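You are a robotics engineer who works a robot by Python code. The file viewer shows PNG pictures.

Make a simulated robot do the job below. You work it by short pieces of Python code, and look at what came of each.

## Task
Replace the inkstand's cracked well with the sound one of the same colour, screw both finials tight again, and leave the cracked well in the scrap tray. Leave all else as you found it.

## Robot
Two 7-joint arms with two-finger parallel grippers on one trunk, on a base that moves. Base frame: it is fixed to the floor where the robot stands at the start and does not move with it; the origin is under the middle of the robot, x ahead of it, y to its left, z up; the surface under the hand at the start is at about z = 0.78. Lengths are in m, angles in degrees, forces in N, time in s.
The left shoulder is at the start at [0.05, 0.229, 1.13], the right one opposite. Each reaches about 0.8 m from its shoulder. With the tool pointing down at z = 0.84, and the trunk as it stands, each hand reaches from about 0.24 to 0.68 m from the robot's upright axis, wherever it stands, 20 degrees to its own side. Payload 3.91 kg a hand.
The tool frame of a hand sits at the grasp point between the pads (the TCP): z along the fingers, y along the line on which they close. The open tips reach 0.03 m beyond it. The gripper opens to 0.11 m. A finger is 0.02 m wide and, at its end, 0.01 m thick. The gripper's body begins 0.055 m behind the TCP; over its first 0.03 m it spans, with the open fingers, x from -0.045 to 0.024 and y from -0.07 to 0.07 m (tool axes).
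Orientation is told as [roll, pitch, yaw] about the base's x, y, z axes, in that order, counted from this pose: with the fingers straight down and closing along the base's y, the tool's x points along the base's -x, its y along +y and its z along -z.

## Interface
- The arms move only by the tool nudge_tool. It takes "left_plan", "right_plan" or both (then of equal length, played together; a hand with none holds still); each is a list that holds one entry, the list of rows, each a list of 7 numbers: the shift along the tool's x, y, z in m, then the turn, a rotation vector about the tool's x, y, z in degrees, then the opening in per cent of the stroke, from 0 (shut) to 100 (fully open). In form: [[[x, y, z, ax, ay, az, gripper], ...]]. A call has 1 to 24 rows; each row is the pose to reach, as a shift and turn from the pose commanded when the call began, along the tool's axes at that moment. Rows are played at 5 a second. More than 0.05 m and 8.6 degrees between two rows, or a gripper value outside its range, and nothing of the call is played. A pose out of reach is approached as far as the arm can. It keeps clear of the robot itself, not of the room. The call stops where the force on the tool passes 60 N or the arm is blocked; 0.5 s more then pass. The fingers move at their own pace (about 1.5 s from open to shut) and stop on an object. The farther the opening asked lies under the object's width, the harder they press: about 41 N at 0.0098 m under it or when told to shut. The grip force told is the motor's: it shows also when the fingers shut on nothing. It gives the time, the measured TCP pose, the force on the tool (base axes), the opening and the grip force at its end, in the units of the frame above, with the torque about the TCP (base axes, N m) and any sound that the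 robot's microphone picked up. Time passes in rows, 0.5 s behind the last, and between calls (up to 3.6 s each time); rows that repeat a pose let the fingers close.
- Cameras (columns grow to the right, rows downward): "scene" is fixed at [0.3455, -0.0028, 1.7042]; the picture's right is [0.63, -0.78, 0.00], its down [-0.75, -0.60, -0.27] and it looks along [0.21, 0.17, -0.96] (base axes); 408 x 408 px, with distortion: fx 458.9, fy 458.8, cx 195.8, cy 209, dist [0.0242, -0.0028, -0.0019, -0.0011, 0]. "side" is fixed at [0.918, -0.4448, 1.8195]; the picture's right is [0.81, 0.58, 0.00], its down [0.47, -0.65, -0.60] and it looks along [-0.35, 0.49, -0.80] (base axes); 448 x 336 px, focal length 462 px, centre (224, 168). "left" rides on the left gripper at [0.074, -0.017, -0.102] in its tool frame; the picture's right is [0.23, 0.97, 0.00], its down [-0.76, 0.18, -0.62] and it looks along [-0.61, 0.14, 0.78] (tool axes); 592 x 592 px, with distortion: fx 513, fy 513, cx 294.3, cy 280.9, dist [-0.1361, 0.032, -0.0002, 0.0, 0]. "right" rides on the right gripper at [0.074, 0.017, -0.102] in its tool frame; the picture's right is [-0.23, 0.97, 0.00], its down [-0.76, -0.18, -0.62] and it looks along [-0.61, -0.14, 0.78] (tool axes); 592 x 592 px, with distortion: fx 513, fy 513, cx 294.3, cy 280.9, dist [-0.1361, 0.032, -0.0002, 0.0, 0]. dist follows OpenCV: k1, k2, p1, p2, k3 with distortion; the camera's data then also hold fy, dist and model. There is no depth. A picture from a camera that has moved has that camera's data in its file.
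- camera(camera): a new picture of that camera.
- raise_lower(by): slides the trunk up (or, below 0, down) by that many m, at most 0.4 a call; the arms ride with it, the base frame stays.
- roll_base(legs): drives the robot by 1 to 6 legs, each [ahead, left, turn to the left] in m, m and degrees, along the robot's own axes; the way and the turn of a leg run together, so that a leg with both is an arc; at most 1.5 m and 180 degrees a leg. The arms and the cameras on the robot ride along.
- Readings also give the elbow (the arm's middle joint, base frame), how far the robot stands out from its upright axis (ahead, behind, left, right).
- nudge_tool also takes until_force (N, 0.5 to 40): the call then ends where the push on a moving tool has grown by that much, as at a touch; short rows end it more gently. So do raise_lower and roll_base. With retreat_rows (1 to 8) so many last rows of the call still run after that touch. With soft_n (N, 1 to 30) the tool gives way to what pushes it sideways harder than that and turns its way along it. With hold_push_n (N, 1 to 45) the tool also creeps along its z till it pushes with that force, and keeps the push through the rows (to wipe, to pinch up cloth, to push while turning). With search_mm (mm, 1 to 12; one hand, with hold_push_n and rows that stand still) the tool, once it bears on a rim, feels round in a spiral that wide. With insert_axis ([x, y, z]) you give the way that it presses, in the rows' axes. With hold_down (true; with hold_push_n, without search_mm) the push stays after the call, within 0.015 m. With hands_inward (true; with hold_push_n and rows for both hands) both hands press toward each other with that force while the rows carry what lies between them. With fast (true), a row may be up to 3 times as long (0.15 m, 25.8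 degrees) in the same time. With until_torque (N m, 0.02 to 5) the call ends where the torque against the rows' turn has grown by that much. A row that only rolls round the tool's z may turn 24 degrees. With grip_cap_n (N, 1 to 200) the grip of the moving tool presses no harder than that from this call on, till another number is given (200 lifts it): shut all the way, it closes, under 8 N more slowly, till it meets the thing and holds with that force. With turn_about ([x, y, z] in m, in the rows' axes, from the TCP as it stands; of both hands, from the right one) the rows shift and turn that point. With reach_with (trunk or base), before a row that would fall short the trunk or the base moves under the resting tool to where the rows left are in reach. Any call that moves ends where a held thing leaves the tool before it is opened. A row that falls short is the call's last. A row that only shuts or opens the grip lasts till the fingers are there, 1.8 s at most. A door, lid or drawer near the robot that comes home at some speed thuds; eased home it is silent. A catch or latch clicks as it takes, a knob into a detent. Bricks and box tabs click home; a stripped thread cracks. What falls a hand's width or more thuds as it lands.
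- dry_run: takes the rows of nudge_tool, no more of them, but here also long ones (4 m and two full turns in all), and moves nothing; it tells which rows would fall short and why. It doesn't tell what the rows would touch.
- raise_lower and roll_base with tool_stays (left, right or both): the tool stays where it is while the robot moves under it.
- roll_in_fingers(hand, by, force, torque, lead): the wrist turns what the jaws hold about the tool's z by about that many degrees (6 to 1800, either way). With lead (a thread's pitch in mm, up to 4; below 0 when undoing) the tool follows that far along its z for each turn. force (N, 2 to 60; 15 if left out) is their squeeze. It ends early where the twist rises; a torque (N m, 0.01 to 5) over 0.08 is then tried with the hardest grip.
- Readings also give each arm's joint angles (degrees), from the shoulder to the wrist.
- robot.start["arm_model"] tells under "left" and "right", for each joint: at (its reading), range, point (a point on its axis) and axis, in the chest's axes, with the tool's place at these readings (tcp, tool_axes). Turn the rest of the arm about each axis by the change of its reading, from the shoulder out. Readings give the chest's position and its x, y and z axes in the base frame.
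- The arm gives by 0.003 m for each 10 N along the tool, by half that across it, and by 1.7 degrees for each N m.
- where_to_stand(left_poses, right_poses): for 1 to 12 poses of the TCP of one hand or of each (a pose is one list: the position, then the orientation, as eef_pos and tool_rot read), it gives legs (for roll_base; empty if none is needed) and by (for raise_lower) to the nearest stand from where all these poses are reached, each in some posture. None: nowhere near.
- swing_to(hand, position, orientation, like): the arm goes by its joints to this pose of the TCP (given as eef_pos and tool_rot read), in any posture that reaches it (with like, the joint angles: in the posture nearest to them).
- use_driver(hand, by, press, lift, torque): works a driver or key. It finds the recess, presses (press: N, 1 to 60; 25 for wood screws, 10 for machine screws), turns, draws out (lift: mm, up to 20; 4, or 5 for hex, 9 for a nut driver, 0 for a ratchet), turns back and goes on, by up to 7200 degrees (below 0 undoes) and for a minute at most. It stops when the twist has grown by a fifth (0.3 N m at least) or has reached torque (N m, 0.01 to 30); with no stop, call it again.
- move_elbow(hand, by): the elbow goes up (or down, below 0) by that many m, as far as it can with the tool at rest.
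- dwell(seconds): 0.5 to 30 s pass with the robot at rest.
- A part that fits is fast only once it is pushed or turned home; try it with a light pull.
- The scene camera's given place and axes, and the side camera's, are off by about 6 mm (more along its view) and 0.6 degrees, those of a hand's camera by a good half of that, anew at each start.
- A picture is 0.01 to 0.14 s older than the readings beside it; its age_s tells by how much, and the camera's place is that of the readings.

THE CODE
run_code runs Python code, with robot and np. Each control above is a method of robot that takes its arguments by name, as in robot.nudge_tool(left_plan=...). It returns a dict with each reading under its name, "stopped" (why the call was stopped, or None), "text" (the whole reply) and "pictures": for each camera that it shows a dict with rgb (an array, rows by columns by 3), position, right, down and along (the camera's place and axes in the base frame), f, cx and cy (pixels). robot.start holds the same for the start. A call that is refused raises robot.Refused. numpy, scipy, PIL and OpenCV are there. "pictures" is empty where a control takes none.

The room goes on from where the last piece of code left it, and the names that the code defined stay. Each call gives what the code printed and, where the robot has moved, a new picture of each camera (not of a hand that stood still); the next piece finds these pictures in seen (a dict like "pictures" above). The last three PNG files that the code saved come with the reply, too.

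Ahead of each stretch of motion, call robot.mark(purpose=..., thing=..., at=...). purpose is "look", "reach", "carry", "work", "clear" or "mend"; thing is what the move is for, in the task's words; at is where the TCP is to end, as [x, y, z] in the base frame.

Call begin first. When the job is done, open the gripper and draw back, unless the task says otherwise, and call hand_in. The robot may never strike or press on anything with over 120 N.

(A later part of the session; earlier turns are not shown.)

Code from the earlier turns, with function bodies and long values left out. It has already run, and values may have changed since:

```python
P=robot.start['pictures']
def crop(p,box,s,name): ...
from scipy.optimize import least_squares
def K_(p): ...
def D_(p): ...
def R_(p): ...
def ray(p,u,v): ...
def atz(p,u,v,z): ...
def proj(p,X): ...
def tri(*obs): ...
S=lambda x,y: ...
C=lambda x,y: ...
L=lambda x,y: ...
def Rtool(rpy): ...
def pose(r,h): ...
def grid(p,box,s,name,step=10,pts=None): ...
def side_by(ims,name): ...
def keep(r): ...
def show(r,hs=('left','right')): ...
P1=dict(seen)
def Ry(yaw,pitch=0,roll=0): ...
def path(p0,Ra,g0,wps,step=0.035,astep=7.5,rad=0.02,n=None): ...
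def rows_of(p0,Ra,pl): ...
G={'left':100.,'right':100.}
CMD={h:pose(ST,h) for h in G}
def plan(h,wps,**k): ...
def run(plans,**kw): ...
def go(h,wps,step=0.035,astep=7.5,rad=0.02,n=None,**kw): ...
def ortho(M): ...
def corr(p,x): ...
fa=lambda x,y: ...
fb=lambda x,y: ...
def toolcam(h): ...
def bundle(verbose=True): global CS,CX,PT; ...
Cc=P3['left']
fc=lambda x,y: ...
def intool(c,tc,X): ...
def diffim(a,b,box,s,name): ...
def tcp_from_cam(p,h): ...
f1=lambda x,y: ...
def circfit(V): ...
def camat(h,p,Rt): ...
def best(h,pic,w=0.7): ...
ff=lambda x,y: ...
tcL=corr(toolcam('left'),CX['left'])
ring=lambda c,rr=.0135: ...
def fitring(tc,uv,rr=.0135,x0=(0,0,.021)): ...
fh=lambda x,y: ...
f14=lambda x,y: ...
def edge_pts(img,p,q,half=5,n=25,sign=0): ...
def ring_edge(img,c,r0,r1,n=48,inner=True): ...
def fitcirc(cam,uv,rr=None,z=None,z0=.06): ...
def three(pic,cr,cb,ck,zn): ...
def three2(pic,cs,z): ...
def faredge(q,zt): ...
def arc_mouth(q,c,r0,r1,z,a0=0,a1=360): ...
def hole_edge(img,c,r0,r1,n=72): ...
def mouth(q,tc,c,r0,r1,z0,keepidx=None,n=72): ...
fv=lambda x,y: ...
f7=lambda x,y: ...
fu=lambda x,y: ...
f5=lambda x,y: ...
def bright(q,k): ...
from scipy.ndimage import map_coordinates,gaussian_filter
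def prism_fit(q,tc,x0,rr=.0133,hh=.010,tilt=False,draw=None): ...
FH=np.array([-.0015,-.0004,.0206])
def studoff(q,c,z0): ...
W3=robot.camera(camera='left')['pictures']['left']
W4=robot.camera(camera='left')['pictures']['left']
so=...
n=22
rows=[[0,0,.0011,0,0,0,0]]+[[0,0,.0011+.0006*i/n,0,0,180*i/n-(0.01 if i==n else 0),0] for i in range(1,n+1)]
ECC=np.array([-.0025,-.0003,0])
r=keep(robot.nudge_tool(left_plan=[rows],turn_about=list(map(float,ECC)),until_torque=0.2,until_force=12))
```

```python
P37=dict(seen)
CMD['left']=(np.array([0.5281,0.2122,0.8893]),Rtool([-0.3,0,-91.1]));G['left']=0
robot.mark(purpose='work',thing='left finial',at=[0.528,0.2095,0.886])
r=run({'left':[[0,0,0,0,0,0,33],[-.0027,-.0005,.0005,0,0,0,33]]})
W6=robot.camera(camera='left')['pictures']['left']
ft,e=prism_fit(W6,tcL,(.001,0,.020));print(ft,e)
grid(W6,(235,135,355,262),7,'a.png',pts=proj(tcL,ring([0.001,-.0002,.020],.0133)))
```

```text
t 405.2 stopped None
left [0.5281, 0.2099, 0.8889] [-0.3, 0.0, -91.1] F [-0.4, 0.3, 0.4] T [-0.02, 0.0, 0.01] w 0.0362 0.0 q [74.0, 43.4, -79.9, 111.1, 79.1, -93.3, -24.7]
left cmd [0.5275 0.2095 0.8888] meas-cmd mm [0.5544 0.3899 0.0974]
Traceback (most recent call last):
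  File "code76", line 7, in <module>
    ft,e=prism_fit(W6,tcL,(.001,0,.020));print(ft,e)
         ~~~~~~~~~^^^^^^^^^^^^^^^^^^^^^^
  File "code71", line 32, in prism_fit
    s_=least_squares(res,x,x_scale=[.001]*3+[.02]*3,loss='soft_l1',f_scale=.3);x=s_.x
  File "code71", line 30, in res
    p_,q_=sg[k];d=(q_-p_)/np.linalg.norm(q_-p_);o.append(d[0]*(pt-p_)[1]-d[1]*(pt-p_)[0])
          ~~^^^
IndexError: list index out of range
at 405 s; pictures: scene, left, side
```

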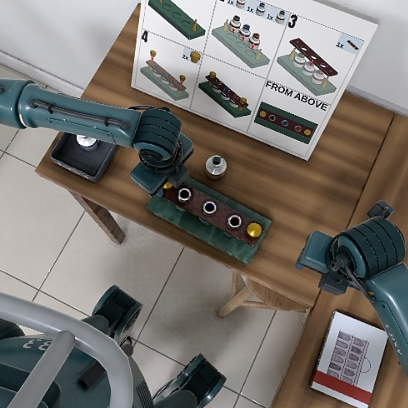

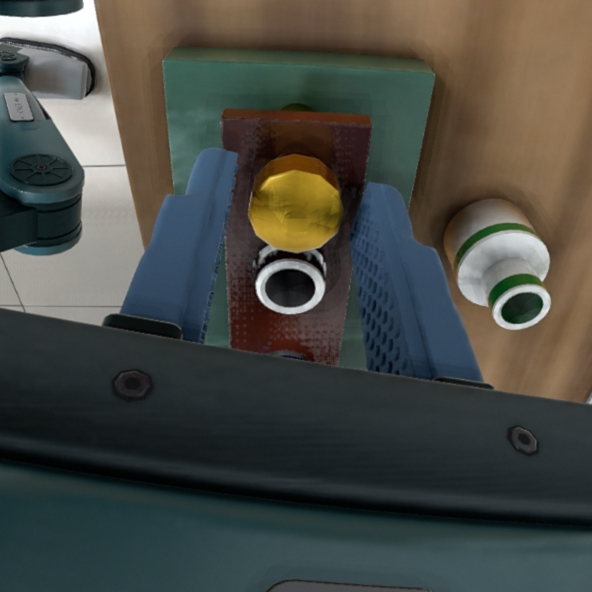

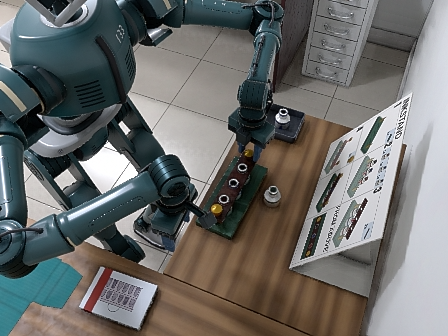

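```python
def prism_fit(q,tc,x0,rr=.0133,hh=.010,ph=15):
    im=gaussian_filter(q['rgb'].astype(float),(.6,.6,0))
    def rg(x,dz):
        a_=x[3]+np.radians(30*np.arange(13));return x[:3]+np.c_[rr*np.cos(a_),rr*np.sin(a_),np.full(13,dz)]
    def segs(x):
        T_=proj(tc,rg(x,0));B_=proj(tc,rg(x,hh));out=[]
        for i in range(12):
            c_=np.cos(np.radians(30+30*i))
            if abs(c_)>.3: out.append((T_[i],T_[i+1]))
            if c_>.8: out.append((B_[i],B_[i+1]))
        return out
    x=np.r_[x0,np.radians(ph)]
    for half in (4,2.5,2):
        data=[]
        for k,(p_,q_) in enumerate(segs(x)):
            d=(q_-p_)/np.linalg.norm(q_-p_);nn=np.array([-d[1],d[0]]);s=np.arange(-half,half+.01,.2)
            for t in np.linspace(.2,.8,7):
                xy=p_+t*(q_-p_)+s[:,None]*nn
                v=np.stack([map_coordinates(im[...,j],[xy[:,1],xy[:,0]],order=1) for j in range(3)],1)
                g=np.linalg.norm(np.gradient(v,axis=0),axis=1);w=np.clip(g-.7*g.max(),0,None);data.append((k,p_+t*(q_-p_)+nn*(w@s)/w.sum()))
        def res(y):
            sg=segs(y);o=[]
            for k,pt in data:
                p_,q_=sg[k];d=(q_-p_)/np.linalg.norm(q_-p_);o.append(d[0]*(pt-p_)[1]-d[1]*(pt-p_)[0])
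            return np.array(o)
        s_=least_squares(res,x,x_scale=[.001]*3+[.02],loss='soft_l1',f_scale=.3);x=s_.x
    return np.round(np.r_[x[:3]*1000,np.degrees(x[3:])],2),round(float(np.median(np.abs(s_.fun))),2)
P38=dict(seen)
ft,e=prism_fit(P38['left'],tcL,(.0005,-.0002,.0195));print(ft,e)
if abs(ft[0]-1.0)<.9 and abs(ft[1]+.2)<.9:
    robot.mark(purpose='work',thing='left finial',at=[0.528,0.2097,0.885])
    r=keep(robot.roll_in_fingers(hand='left',by=1260,force=15,torque=0.3,lead=1.1))
    print(r['text'])
```

```text
[ 0.58 -0.28 19.6  14.61] 0.15
clock: 464.8
left_eef_pos: [0.5275, 0.2091, 0.8862]
left_tool_rot: [-0.3, -0.1, 138.4]
left_force: [-0.7, 0.0, -0.7]
left_mean force: [0.11, 0.0, -0.06]
left_torque: [0.01, 0.0, -0.01]
left_grip_width: 0.0399
left_finger_force: 0.1
left_joint angles: [64.5, 41.2, -68.7, 111.1, 73.3, -100.4, -156.7]
left_elbow: [0.3857, 0.4694, 1.0311]
right_eef_pos: [0.5531, -0.1121, 0.9597]
right_tool_rot: [-0.2, -0.8, -165.4]
right_force: [-1.3, 0.5, 0.3]
right_mean force: [0.09, -0.23, -0.06]
right_torque: [0.02, 0.01, -0.04]
right_grip_width: 0.0662
right_finger_force: 0.0
right_joint angles: [81.4, 40.5, -75.4, 105.1, -93.3, 100.7, 48.9]
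right_elbow: [0.4113, -0.367, 1.0948]
trunk travel left (down, up): [-0.348, 0.155]
robot x, y, heading: [0.1133, 0.0507, 0.2]
stands out: [0.546, 0.295, 0.486, 0.482]
chest position: [0.1103, 0.0488, 1.1292]
chest axes: [[1.0, 0.0, 0.0], [0.0, 1.0, 0.0], [0.0, 0.0, 1.0]]
fingers rolled: 1030.0
strokes: 7
at 465 s; pictures: scene, left, side
```

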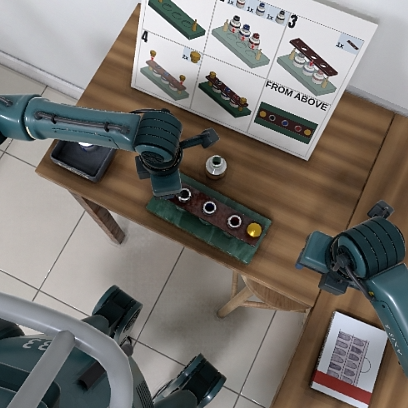

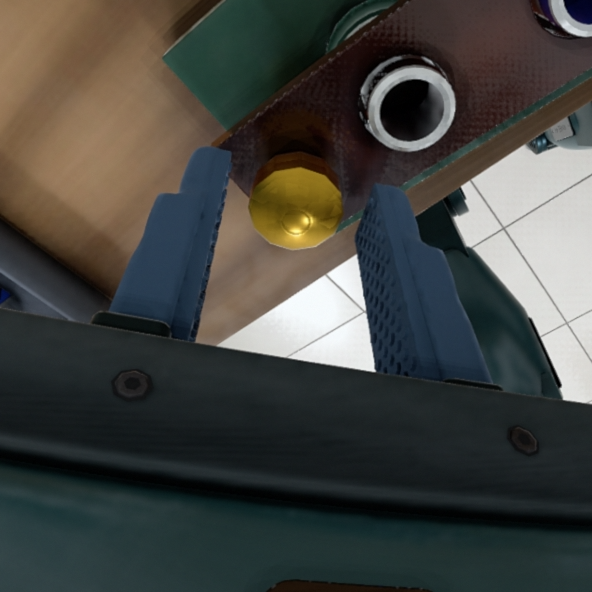

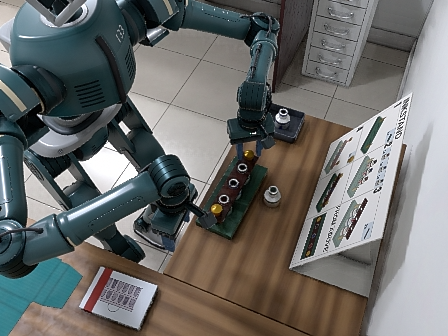

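```python
P39=dict(seen);Z=P39['left']
ft,e=prism_fit(Z,tcL,(.001,-.0002,.020));print(ft,e)
xk_,_=mouth(Z,tcL,(412,110),18,44,.035);print(xk_*1000,'finial top over neck',xk_[2]*1000-ft[2])
ft0,e=prism_fit(Cc,tcL,(.0015,-.0002,.020));xk0,_=mouth(Cc,tcL,(169,127),18,44,.035);print('as found',ft0,xk0*1000,xk0[2]*1000-ft0[2])
ft1,e=prism_fit(P38['left'],tcL,(.0005,-.0002,.0195));xk1,_=mouth(P38['left'],tcL,(291,288),14,36,.037);print('before this call',ft1,xk1*1000,xk1[2]*1000-ft1[2])
diffim(P['side'],P39['side'],(185,140,305,250),4,'a.png')
grid(bright(Z,1.5),(200,40,470,262),4.5,'b.png')
```

```text
[ 0.95 -0.33 20.51 21.72] 0.22
[31.1085 25.058  34.6467] finial top over neck 14.136723495117433
as found [ 1.47 -0.66 20.03 13.63] [ 10.2873 -39.0186  34.7604] 14.730374667277978
before this call [ 0.58 -0.28 19.6  14.61] [-40.4681   7.4418  37.8529] 18.252945366342594
at 465 s; pictures: a.png, b.png
```

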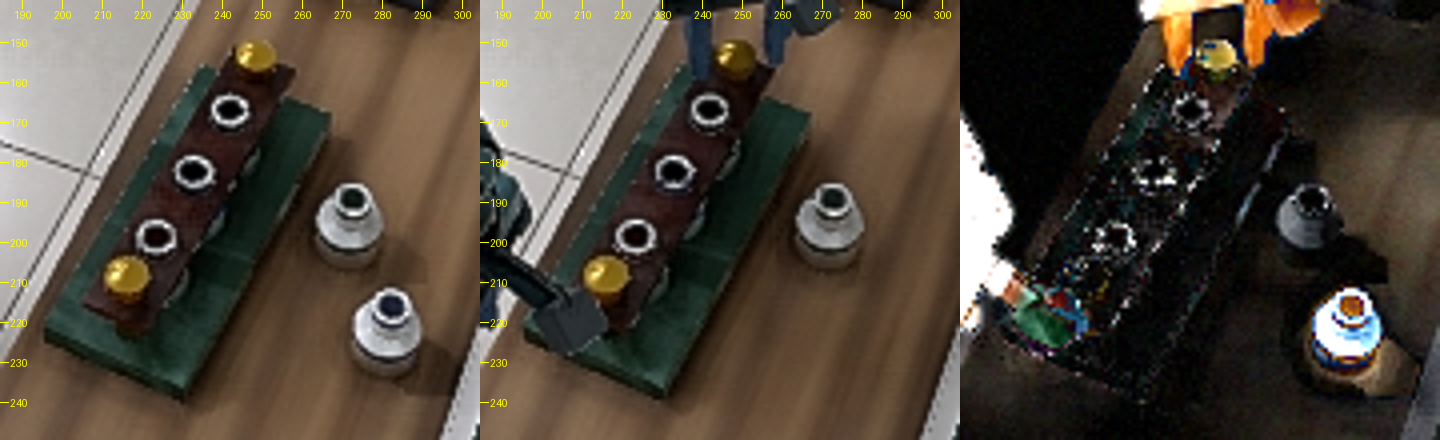

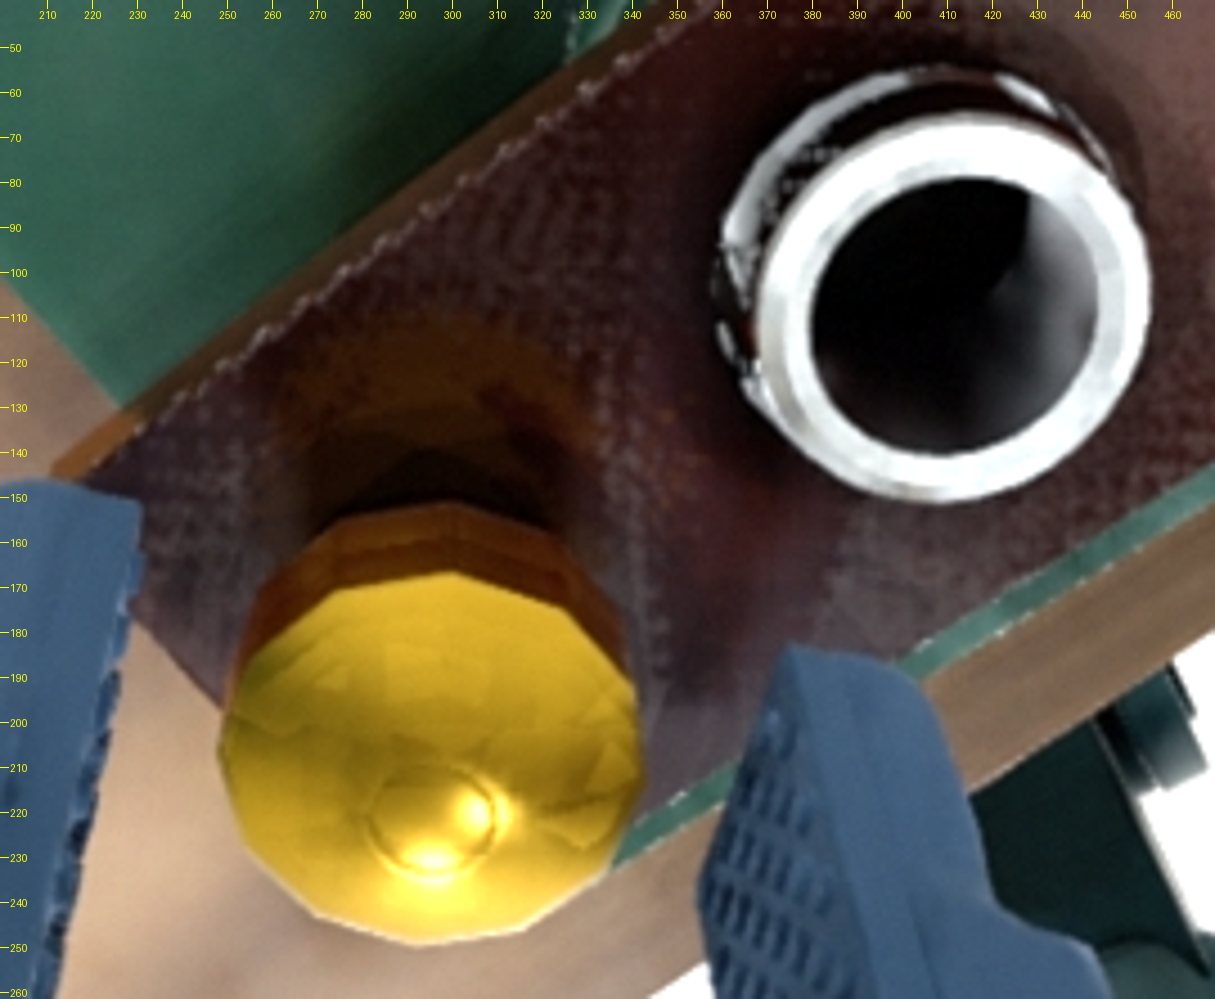

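```python
CMD['left']=((np.array(r['left_eef_pos'])+tcp_from_cam(Z,'left')[0])/2,Rtool(r['left_tool_rot']));G['left']=36.3
robot.mark(purpose='work',thing='left finial',at=list(map(float,CMD['left'][0])))
da=float(ft[3]-15-30)
r=run({'left':[[0,0,0,0,0,da/3,35],[0,0,0,0,0,2*da/3,34],[0,0,0,0,0,da,33],[0,0,0,0,0,da,0]]},grip_cap_n=200)
y0=r['left_tool_rot'][2]
r=run({'left':[[0,0,0,0,0,a_,0] for a_ in [.5,1,1.5,2,2.5,3]+list(range(4,22))]},until_torque=0.36)
print(r['text']);print('turned',r['left_tool_rot'][2]-y0)
```

```text
t 466.3 stopped None
left [0.5277, 0.2091, 0.8866] [-0.2, -0.1, 161.5] F [0.6, -0.9, -0.3] T [-0.03, -0.01, 0.0] w 0.0255 41.1 q [65.8, 41.5, -70.1, 111.1, 74.3, -99.6, -133.4]
left cmd [0.5283 0.2098 0.8863] meas-cmd mm [-0.6411 -0.6705  0.2932]
t 469.5 stopped stopped in row 8 (left hand): the torque grew by the amount asked; the commanded pose is now the measured one
left [0.5276, 0.2092, 0.8866] [-0.2, -0.1, 158.7] F [-0.6, 0.2, -0.1] T [-0.03, 0.0, -0.2] w 0.0254 41.1 q [65.9, 41.6, -70.3, 111.2, 74.3, -99.4, -136.2]
left cmd [0.5276 0.2092 0.8866] meas-cmd mm [0. 0. 0.]
clock: 469.5
left_eef_pos: [0.5276, 0.2092, 0.8866]
left_tool_rot: [-0.2, -0.1, 158.7]
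left_force: [-0.6, 0.2, -0.1]
left_torque: [-0.03, 0.0, -0.2]
left_grip_width: 0.0254
left_finger_force: 41.1
left_joint angles: [65.9, 41.6, -70.3, 111.2, 74.3, -99.4, -136.2]
left_elbow: [0.3876, 0.4691, 1.0324]
right_eef_pos: [0.5531, -0.1121, 0.9597]
right_tool_rot: [-0.2, -0.8, -165.4]
right_force: [0.3, 0.4, -1.0]
right_torque: [0.02, 0.03, 0.0]
right_grip_width: 0.0662
right_finger_force: 0.0
right_joint angles: [81.5, 40.5, -75.4, 105.1, -93.2, 100.8, 48.9]
right_elbow: [0.4062, -0.3673, 1.0957]
left joints allow a turn about the tool's z of: [30.0, -310.0]
trunk travel left (down, up): [-0.348, 0.155]
robot x, y, heading: [0.1133, 0.0507, 0.2]
stands out: [0.546, 0.295, 0.488, 0.482]
chest position: [0.1105, 0.0498, 1.1283]
chest axes: [[1.0, 0.0, 0.0], [0.0, 1.0, 0.0], [0.0, 0.0, 1.0]]
stopped in row 8 (left hand): the torque grew by the amount asked; the commanded pose is now the measured one
turned -2.8000000000000114
at 470 s; pictures: scene, left, side
```

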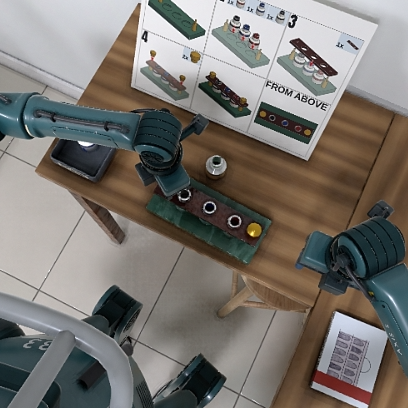

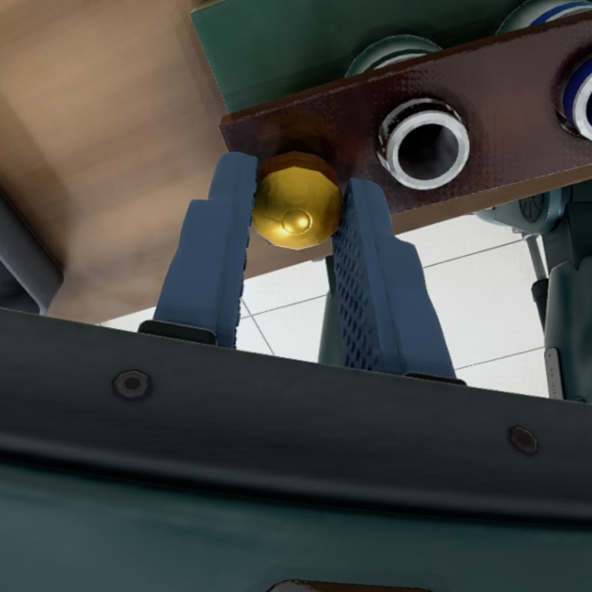

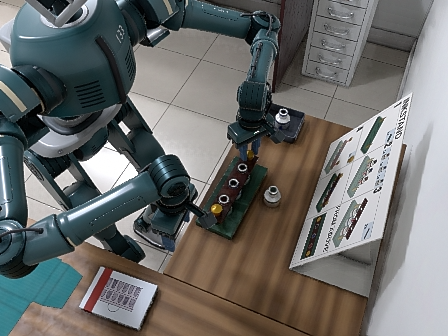

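```python
P40=dict(seen);print(prism_fit(P40['left'],tcL,(.001,-.0002,.0205)))
p0,Ra=CMD['left'];tgt=[0.50,0.30,0.98]
robot.mark(purpose='clear',thing='left finial',at=tgt)
rows=[[0,0,0,0,0,0,38]]+rows_of(p0,Ra,path(p0,Ra,38,[(p0+[0,0,.045],Ra,42),(tgt,Ra,70)],step=0.028))
r=run({'left':rows})
fs=robot.camera(camera='scene')['pictures']['scene'];fd=robot.camera(camera='side')['pictures']['side']
diffim(P['side'],fd,(185,90,315,250),4,'a.png')
diffim(P1['scene'],fs,(40,90,290,275),2.2,'b.png')
grid(fs,(130,140,290,275),7,'c.png')
```

```text
(array([ 1.13, -0.32, 20.48, 14.86]), 0.18)
t 471.9 stopped None
left [0.4987, 0.3015, 0.98] [-0.1, 0.3, 158.7] F [0.2, 1.2, -0.5] T [0.0, -0.01, -0.01] w 0.0765 0.2 q [75.0, 59.5, -63.9, 119.6, 89.5, -105.0, -143.2]
left cmd [0.5  0.3  0.98] meas-cmd mm [-1.3  1.5  0. ]
at 472 s; pictures: scene, left, side, a.png, b.png, c.png
```

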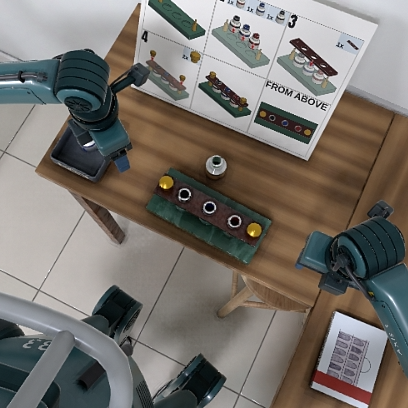

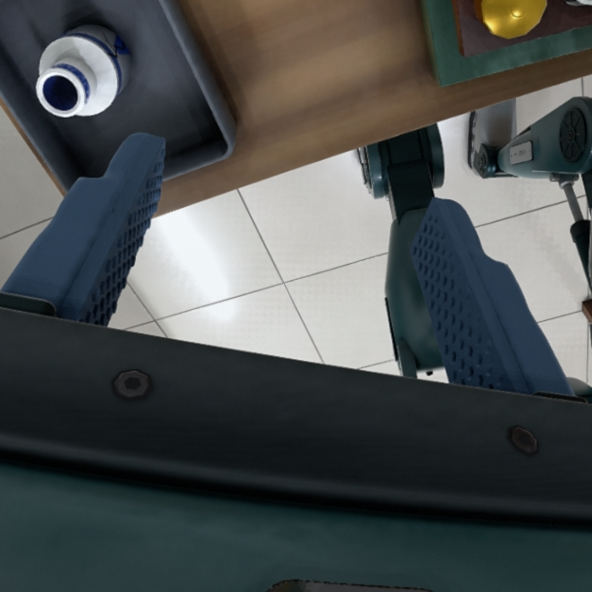

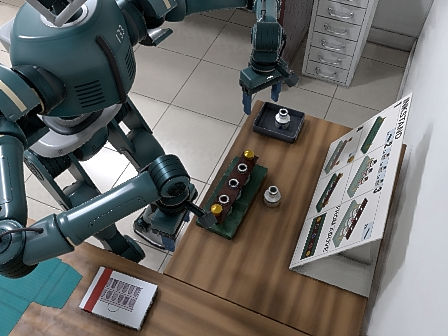

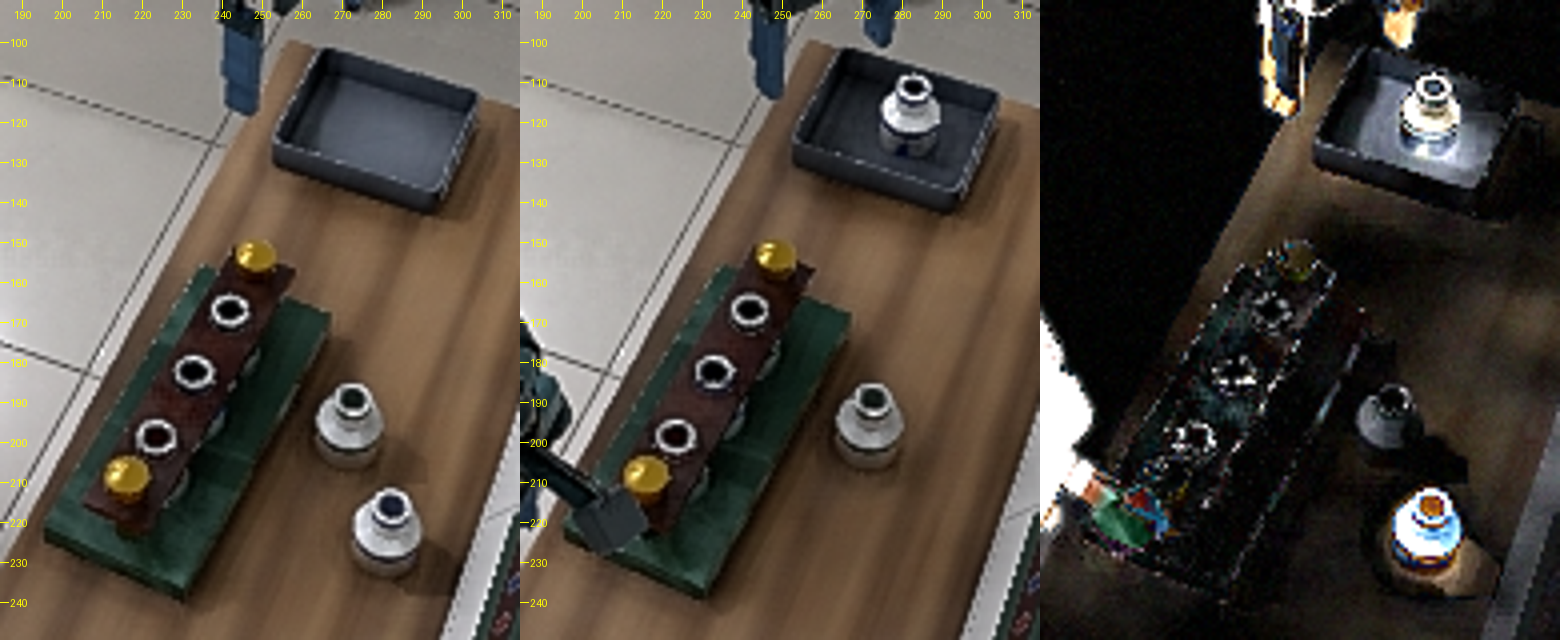

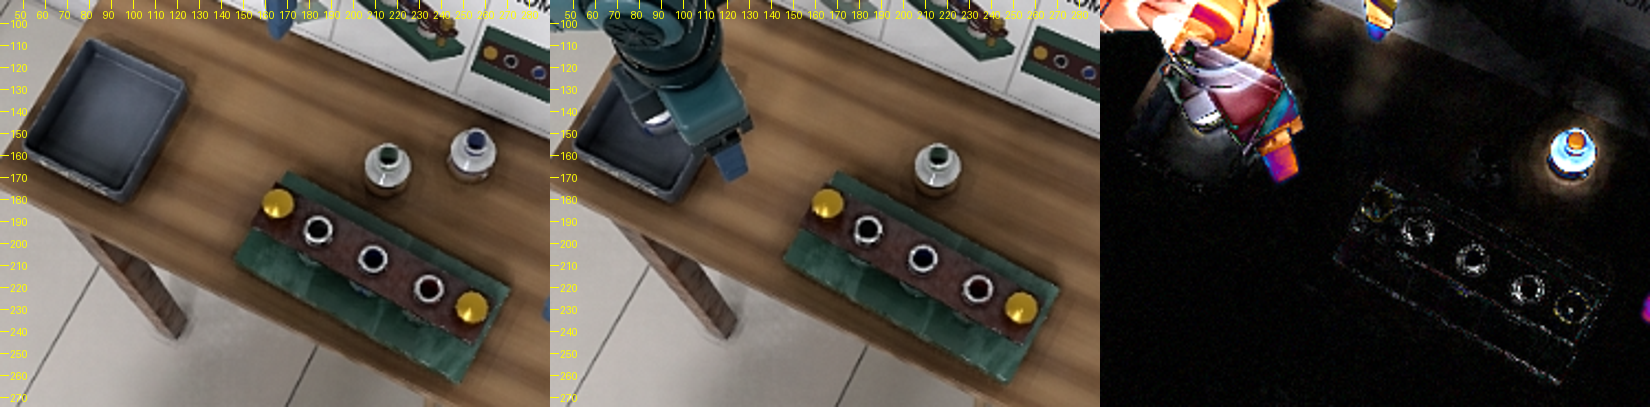

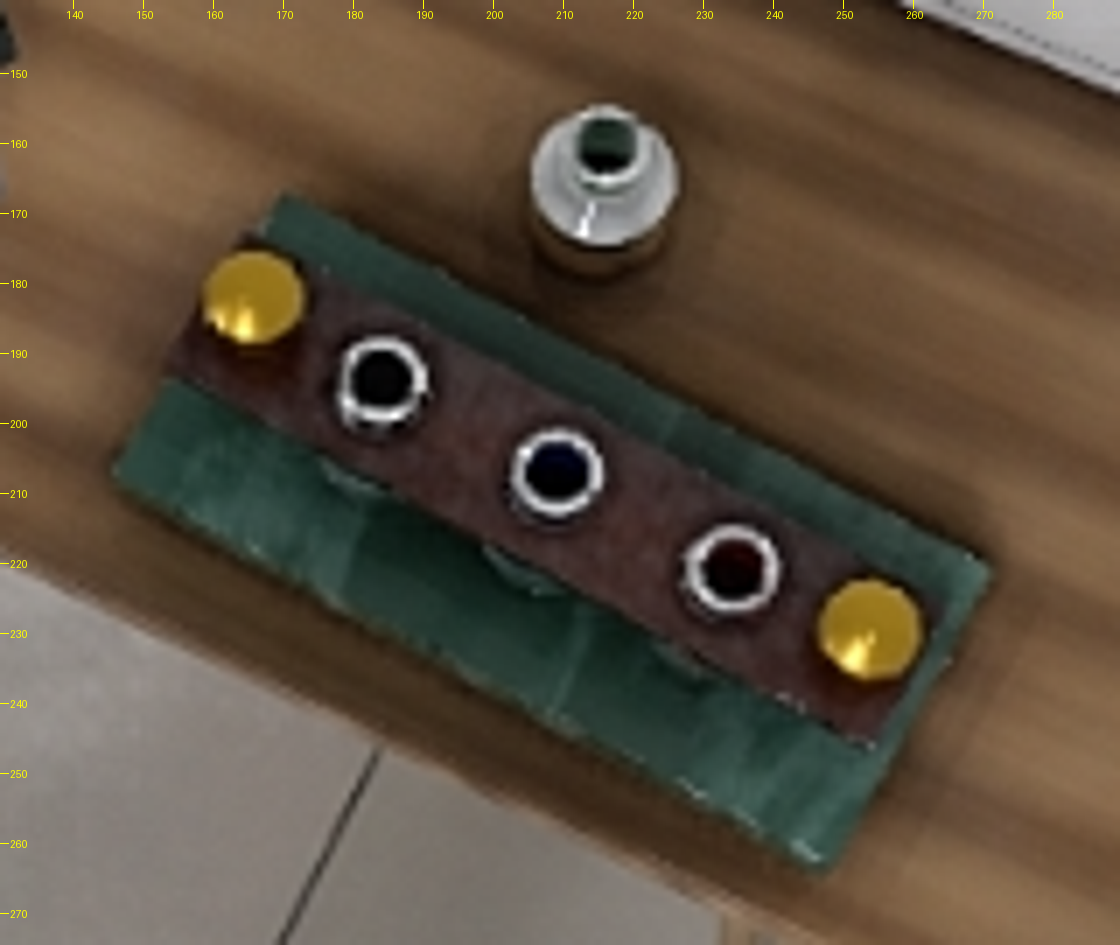

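Request:
hand_in()

```text
Handed in.
```

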